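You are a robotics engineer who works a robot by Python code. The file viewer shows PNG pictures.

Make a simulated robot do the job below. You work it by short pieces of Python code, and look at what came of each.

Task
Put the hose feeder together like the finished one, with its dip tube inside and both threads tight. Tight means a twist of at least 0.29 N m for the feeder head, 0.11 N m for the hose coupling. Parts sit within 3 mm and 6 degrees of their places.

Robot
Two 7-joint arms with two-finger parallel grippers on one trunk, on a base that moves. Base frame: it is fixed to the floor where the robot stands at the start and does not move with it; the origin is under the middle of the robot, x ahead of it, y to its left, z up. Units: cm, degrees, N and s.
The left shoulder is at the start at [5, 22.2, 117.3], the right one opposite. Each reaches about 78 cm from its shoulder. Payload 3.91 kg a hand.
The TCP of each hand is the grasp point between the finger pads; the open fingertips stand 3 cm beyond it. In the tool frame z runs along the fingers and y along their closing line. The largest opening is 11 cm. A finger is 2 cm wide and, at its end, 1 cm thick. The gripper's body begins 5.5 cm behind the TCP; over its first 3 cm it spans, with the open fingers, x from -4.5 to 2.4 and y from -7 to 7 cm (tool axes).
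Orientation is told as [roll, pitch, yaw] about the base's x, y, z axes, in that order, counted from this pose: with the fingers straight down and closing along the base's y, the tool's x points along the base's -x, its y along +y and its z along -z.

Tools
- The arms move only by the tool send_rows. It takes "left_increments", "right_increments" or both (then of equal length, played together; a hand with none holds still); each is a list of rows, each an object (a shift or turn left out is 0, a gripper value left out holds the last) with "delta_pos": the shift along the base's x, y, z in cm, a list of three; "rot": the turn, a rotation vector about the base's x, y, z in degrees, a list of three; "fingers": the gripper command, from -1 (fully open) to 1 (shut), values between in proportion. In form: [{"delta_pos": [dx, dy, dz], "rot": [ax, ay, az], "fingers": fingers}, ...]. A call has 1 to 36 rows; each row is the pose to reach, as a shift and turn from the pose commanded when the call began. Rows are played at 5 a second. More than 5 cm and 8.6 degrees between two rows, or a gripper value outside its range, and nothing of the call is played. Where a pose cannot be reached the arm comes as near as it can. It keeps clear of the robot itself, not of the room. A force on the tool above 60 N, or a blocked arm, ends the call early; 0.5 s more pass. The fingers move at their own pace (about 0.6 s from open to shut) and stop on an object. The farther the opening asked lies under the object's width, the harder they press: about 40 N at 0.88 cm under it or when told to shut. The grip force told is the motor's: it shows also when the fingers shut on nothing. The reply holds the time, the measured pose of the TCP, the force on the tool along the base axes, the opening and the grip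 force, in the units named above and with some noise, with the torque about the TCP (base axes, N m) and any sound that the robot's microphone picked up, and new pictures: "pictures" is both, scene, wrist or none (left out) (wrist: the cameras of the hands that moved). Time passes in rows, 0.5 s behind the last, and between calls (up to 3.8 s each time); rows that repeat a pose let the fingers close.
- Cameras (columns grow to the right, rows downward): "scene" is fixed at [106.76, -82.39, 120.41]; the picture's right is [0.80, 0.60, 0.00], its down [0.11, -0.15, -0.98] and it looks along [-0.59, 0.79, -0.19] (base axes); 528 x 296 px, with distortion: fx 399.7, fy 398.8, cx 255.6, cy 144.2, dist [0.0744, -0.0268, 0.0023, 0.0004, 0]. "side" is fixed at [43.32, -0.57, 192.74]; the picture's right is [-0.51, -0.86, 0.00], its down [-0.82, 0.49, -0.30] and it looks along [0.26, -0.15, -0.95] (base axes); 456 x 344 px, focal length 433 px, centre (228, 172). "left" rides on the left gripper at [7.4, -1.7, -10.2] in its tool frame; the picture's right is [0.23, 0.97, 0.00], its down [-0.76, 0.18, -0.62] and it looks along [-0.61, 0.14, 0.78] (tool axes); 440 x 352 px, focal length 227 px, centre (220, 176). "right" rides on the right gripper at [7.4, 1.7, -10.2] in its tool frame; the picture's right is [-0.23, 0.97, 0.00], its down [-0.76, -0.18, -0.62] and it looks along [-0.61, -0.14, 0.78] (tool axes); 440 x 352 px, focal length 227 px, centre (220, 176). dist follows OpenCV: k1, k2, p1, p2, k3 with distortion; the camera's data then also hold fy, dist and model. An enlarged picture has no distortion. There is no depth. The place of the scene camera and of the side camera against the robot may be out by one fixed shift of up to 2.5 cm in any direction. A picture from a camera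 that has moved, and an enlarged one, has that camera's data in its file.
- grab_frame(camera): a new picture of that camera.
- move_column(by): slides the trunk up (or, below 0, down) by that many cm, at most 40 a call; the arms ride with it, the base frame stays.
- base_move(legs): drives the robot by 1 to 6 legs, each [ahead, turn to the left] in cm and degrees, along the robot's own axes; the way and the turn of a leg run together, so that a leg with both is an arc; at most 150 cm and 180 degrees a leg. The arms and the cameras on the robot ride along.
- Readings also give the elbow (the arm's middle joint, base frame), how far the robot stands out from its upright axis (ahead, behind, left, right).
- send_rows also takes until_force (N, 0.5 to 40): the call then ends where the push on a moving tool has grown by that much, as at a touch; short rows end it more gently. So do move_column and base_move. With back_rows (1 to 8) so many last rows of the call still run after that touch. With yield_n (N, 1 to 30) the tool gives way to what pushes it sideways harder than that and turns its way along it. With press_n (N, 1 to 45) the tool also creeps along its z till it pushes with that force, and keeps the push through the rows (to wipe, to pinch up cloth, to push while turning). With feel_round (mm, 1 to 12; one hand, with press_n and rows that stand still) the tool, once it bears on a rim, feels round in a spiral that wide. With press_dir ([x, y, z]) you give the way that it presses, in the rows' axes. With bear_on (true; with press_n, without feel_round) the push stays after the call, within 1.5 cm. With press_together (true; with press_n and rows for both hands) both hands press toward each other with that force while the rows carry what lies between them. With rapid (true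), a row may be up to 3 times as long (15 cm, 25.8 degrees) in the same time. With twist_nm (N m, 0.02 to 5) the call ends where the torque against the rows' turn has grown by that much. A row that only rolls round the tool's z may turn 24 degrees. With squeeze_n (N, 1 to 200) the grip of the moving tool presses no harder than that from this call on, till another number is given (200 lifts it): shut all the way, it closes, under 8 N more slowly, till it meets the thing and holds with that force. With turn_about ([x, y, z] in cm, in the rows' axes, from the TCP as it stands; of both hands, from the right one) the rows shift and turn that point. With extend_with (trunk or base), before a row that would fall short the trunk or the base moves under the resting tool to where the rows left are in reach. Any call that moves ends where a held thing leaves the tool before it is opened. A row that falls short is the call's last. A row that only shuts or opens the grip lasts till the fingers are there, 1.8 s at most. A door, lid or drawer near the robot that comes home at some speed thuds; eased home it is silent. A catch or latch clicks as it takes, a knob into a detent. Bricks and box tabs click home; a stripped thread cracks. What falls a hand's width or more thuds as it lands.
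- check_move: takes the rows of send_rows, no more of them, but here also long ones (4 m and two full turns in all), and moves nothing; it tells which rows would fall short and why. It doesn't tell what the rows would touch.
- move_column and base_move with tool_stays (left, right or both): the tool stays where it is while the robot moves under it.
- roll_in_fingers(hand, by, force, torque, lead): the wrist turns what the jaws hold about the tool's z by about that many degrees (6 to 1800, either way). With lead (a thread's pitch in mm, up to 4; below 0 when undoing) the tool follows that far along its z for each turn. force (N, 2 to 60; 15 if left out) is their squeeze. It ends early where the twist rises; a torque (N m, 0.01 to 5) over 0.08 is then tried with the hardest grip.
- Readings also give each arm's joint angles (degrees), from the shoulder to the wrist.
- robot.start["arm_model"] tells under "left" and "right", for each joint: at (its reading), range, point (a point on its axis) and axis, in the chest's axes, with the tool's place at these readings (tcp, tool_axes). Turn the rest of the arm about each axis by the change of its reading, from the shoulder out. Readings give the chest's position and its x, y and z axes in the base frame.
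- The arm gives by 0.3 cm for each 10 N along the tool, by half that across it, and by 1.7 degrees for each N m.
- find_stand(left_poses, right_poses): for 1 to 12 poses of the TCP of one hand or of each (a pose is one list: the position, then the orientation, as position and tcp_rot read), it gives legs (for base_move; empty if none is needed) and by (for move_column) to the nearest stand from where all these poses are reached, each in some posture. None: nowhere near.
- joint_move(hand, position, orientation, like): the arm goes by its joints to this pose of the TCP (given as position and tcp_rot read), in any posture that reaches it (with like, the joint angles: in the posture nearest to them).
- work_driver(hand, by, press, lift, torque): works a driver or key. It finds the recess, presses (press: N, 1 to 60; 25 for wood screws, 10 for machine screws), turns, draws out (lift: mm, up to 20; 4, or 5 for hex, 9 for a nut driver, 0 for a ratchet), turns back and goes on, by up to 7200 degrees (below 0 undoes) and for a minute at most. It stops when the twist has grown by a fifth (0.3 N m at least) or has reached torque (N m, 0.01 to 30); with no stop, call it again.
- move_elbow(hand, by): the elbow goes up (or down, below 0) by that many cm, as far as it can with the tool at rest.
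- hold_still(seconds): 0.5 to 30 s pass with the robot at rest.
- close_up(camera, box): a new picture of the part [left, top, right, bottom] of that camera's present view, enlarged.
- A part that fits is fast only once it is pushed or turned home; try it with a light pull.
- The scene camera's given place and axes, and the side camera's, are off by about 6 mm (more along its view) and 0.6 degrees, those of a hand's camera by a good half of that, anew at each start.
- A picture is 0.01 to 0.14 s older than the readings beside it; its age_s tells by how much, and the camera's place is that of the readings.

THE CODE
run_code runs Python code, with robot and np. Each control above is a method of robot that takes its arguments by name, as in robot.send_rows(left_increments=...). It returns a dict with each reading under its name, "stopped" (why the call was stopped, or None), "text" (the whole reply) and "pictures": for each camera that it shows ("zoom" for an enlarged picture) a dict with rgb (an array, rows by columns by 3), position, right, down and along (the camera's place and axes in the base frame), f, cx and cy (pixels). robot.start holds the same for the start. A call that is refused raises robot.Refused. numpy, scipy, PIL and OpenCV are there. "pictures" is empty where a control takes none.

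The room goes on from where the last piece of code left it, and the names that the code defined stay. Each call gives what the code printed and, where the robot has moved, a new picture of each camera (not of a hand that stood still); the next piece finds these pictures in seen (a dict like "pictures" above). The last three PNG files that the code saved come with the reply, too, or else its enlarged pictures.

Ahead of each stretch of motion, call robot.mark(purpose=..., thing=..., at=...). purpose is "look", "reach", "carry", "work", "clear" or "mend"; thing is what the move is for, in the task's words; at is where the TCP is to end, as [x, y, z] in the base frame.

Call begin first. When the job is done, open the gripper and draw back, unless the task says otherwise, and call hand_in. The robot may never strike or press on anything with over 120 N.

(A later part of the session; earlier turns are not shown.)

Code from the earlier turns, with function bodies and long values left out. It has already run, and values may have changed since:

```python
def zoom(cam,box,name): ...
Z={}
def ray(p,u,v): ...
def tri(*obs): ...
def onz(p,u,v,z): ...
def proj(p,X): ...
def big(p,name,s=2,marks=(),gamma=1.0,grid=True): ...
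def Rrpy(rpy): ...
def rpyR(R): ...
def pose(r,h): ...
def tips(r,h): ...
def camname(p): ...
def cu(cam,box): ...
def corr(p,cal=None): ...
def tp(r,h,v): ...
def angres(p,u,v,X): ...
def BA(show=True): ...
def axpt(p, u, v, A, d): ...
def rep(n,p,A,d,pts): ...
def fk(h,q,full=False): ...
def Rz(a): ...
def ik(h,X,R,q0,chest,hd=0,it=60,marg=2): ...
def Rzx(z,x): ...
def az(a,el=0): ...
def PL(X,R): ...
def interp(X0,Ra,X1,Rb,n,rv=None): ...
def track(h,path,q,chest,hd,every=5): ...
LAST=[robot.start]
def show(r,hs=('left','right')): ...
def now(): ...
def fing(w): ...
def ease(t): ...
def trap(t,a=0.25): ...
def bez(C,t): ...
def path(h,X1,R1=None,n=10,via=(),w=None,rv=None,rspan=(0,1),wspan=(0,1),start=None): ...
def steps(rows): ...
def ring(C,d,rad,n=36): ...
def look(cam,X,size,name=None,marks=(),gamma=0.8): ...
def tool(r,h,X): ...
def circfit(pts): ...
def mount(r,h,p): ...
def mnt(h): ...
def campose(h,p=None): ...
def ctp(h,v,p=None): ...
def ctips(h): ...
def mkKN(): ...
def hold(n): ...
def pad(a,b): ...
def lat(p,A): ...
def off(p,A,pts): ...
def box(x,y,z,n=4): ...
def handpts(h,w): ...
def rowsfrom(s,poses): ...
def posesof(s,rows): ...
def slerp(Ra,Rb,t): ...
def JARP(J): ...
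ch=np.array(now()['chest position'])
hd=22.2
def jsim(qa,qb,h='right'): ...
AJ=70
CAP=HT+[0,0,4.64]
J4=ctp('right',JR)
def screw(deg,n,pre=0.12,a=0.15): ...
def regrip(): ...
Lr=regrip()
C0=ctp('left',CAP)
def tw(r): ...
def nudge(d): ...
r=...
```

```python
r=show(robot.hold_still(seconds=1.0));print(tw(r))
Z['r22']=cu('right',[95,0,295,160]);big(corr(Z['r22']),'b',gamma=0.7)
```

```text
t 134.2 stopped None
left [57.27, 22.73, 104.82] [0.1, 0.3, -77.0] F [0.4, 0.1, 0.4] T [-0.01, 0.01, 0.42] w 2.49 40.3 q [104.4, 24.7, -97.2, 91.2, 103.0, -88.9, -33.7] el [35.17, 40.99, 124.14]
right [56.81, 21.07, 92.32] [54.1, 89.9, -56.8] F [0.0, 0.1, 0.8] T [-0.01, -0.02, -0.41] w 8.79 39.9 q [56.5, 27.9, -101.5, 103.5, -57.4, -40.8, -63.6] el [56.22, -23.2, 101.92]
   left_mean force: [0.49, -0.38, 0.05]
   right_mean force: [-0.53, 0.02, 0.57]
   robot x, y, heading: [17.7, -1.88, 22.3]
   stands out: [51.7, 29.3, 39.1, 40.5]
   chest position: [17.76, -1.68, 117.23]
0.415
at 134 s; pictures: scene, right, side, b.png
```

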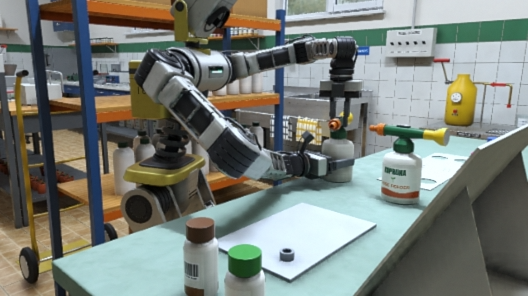

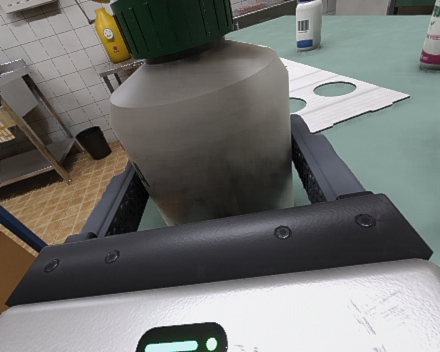

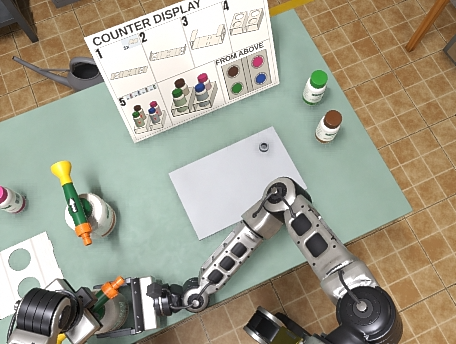

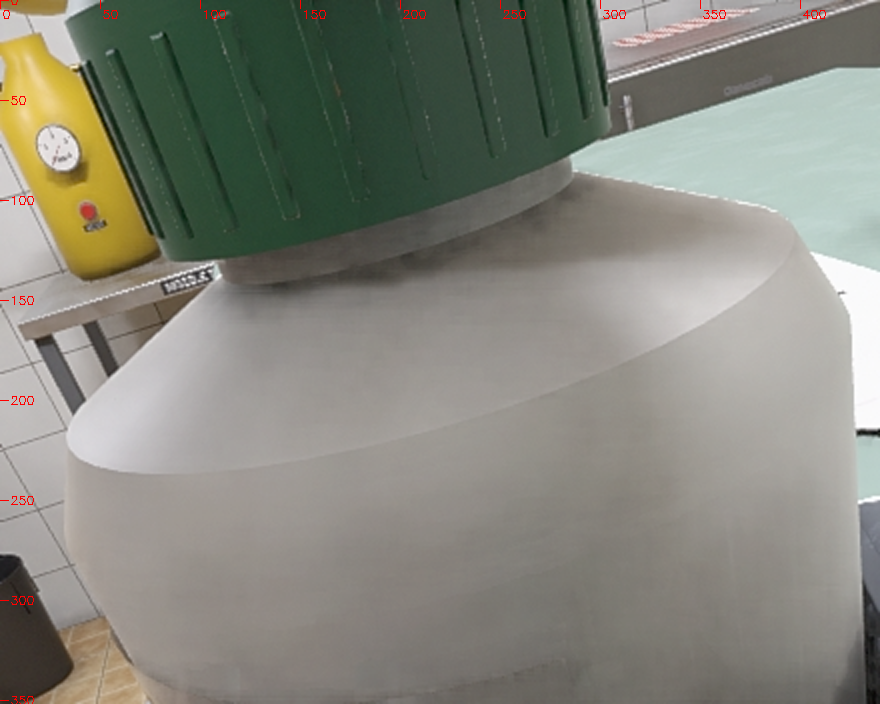

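```python
sl=campose('left');sr=campose('right')
Lr=[{'delta_pos':[0,0,0],'fingers':fing(6)}]+path('left',[47,33,113],None,n=14,via=[sl[0]+[0,0,7],sl[0]+[0,0,9]],start=sl)
tg=sr[0]-13*az(AJ)+[0,0,4]
Rr=hold(2)+[{'delta_pos':[0,0,0],'fingers':-1.0}]*3+path('right',tg,None,n=12,via=[sr[0]-9*az(AJ)],start=sr)
Lr,Rr=pad(Lr,Rr)
track('right',posesof(sr,Rr),now()['right_joint angles'],ch,hd,6)
c=robot.check_move(left_increments=Lr,right_increments=Rr)['text'];print(c,steps(Lr),steps(Rr));assert c.startswith('every row')
robot.mark(purpose='clear',thing='hose feeder',at=[47,33,113])
r=show(robot.send_rows(left_increments=Lr,right_increments=Rr))
Z['s35']=look('scene',J4+[12,-3,-2],27,'a')
Z['t17']=look('side',J4+[10,-2,2],42,'b')
Z['r23']=look('right',J4+[0,0,-3],28,'c')
```

```text
5 [56.61 20.79 92.1 ] [  56.   28. -102.  104.  -58.  -41.  -64.] err 0.00 elbow [ 56. -23. 102.]
11 [53.6  12.52 93.59] [  54.   44. -105.  121.  -63.  -44.  -65.] err 0.00 elbow [ 55. -31. 103.]
16 [52.27  8.89 96.09] [  55.   52. -106.  131.  -63.  -45.  -67.] err 0.00 elbow [ 54. -35. 105.]
every row is in reach (np.float64(2.83), np.float64(0.0)) (np.float64(1.76), np.float64(0.0))
t 138.0 stopped None
left [46.67, 33.1, 112.94] [0.1, 0.2, -77.6] F [0.0, 0.3, 0.1] T [-0.03, 0.0, 0.02] w 5.96 0.1 q [114.4, 50.8, -92.0, 107.3, 109.8, -101.4, -41.5] el [22.86, 48.05, 125.85]
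right [52.29, 8.91, 96.09] [40.7, 89.8, -69.7] F [-0.2, -0.1, 0.0] T [-0.02, -0.01, 0.0] w 10.99 0.0 q [55.4, 52.2, -106.2, 130.5, -63.6, -43.4, -66.7] el [54.05, -34.93, 105.18]
   left joints allow a turn about the tool's z of: [130.0, -220.0]
   right joints allow a turn about the tool's z of: [360.0, -120.0]
   robot x, y, heading: [17.7, -1.89, 22.3]
   stands out: [45.9, 29.3, 50.2, 51.0]
   chest position: [17.75, -1.68, 117.24]
at 138 s; pictures: scene, right, left, side, a.png, b.png, c.png
```

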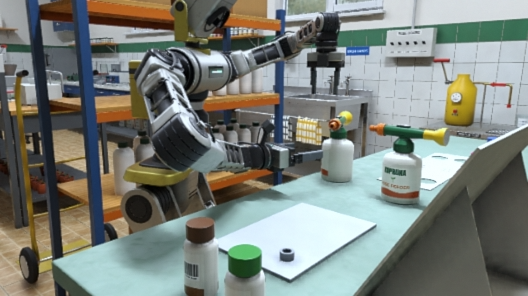

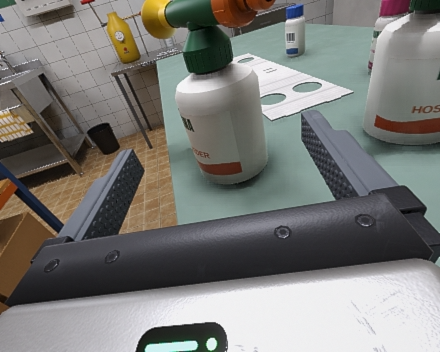

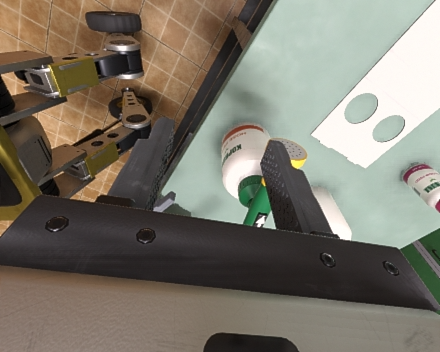

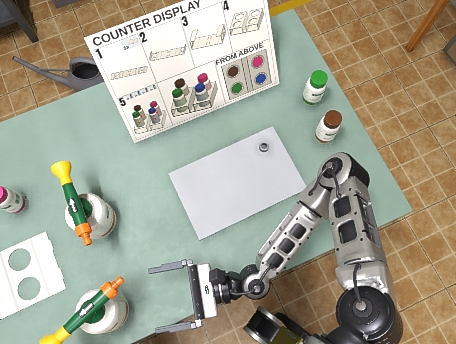

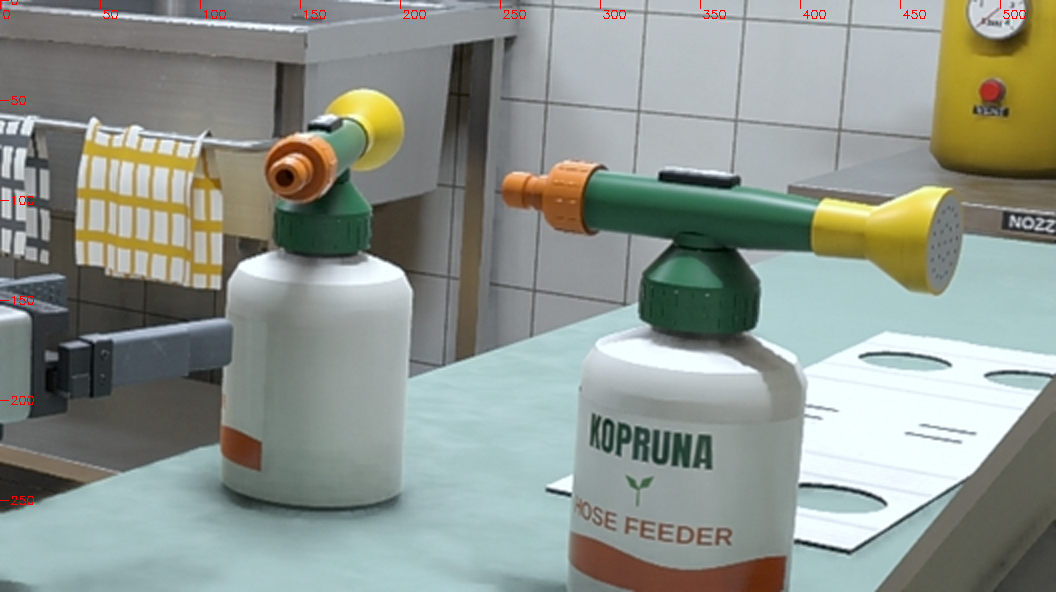

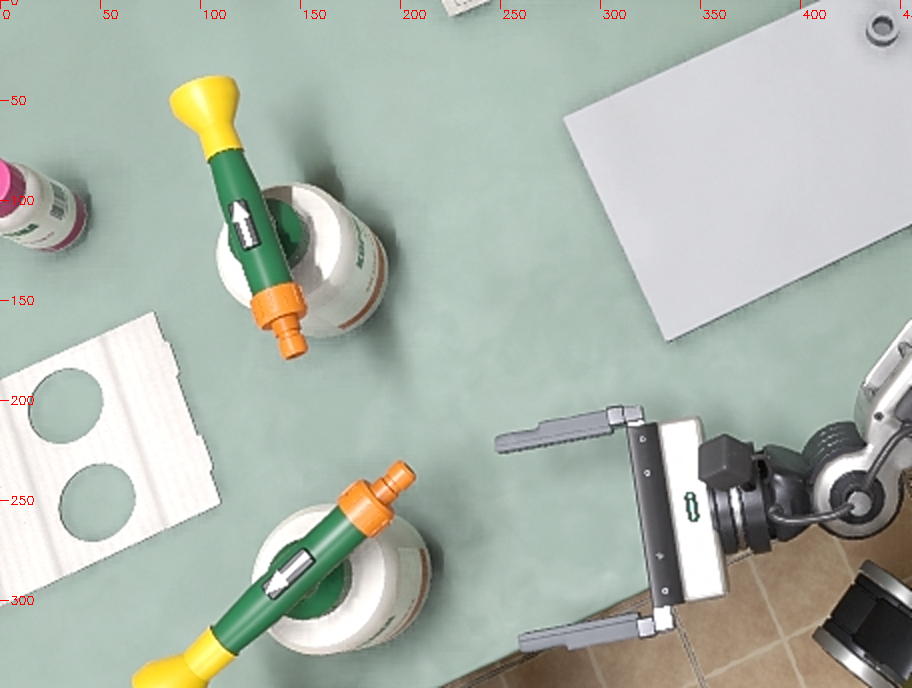

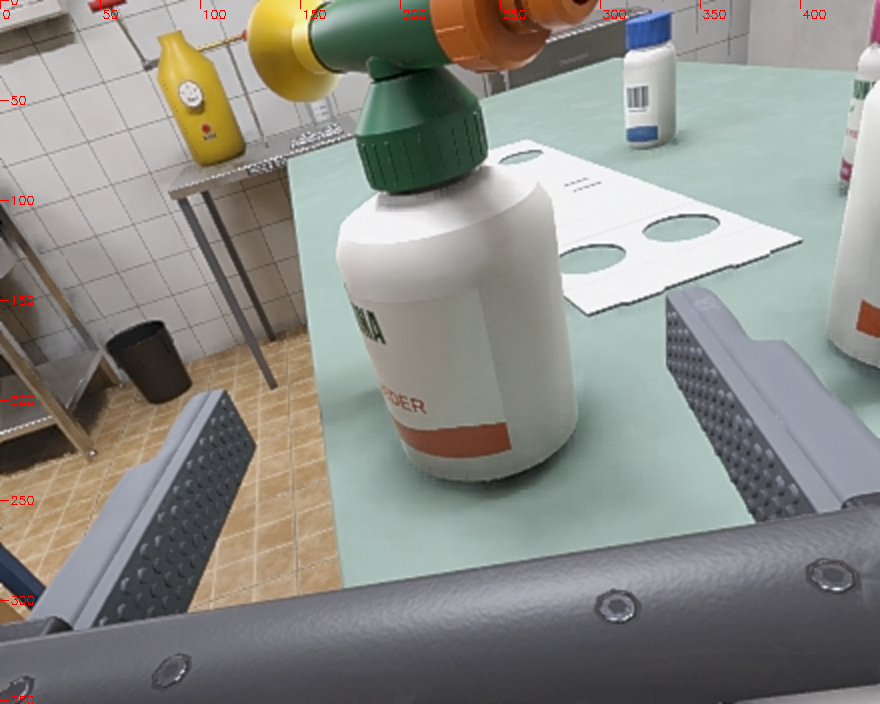

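```python
t=corr(Z['t17']);s=corr(Z['s35'])
for n,tip,sock,ts in (('mine',(408,470),(223,641),(287,178)),('finished',(294,355),(224,155),(506,189))):
    a=tri((t,tip[0]/2,tip[1]/2),(s,ts[0]/2,ts[1]/2))[0];b=onz(t,sock[0]/2,sock[1]/2,a[2]);print(n,a,np.linalg.norm(a-b))
big(cu('side',[35,272,131,344]),'a');big(cu('side',[20,155,145,250]),'b')
```

```text
mine [ 59.54  14.07 103.02] 13.814953445915945
finished [ 69.    16.89 103.16] 14.017026827512705
at 138 s; pictures: a.png, b.png
```

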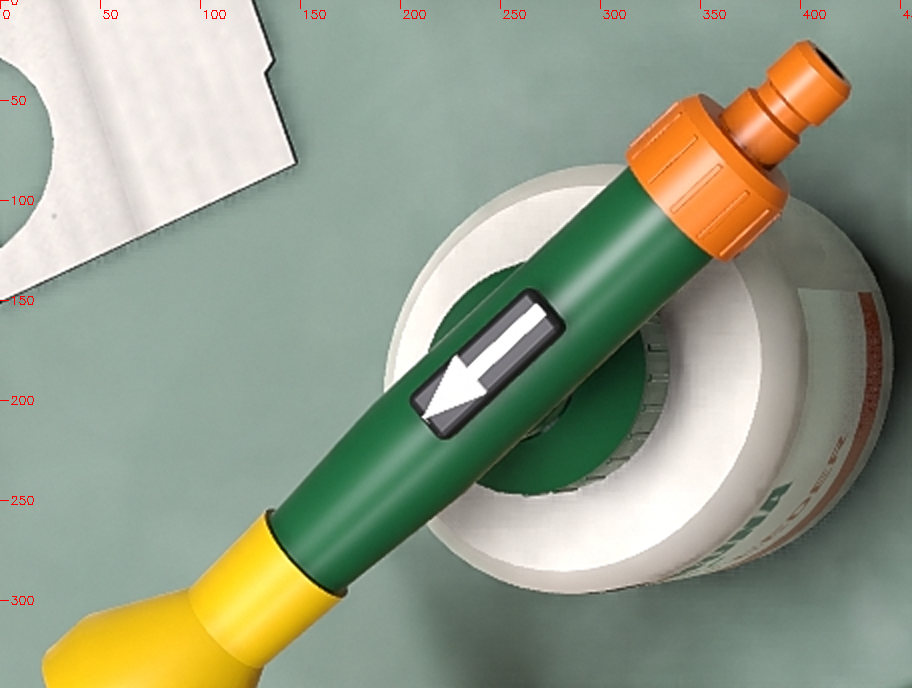

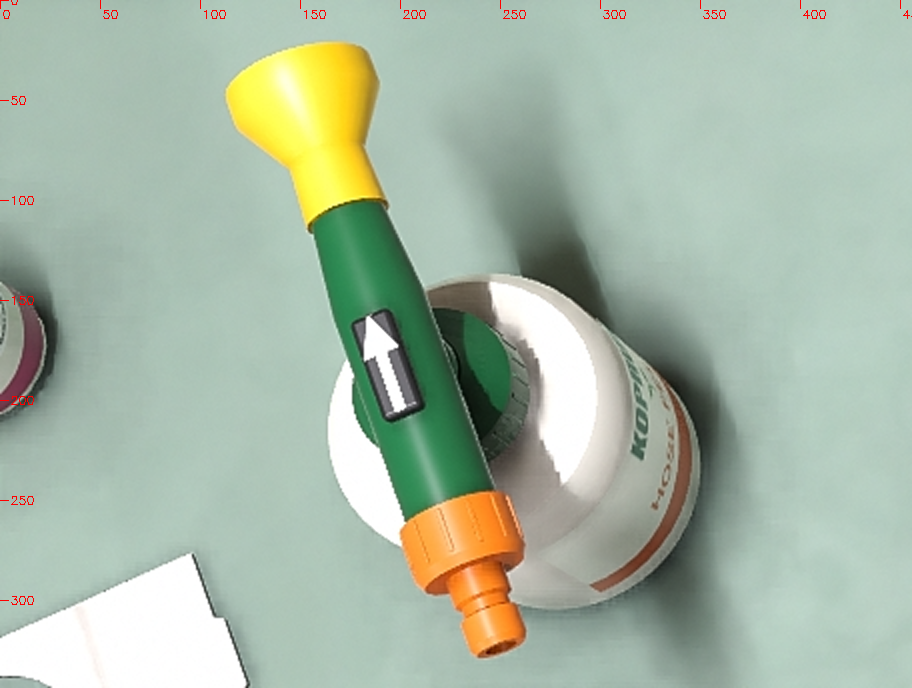

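Request:
hand_in()

```text
Handed in.
```

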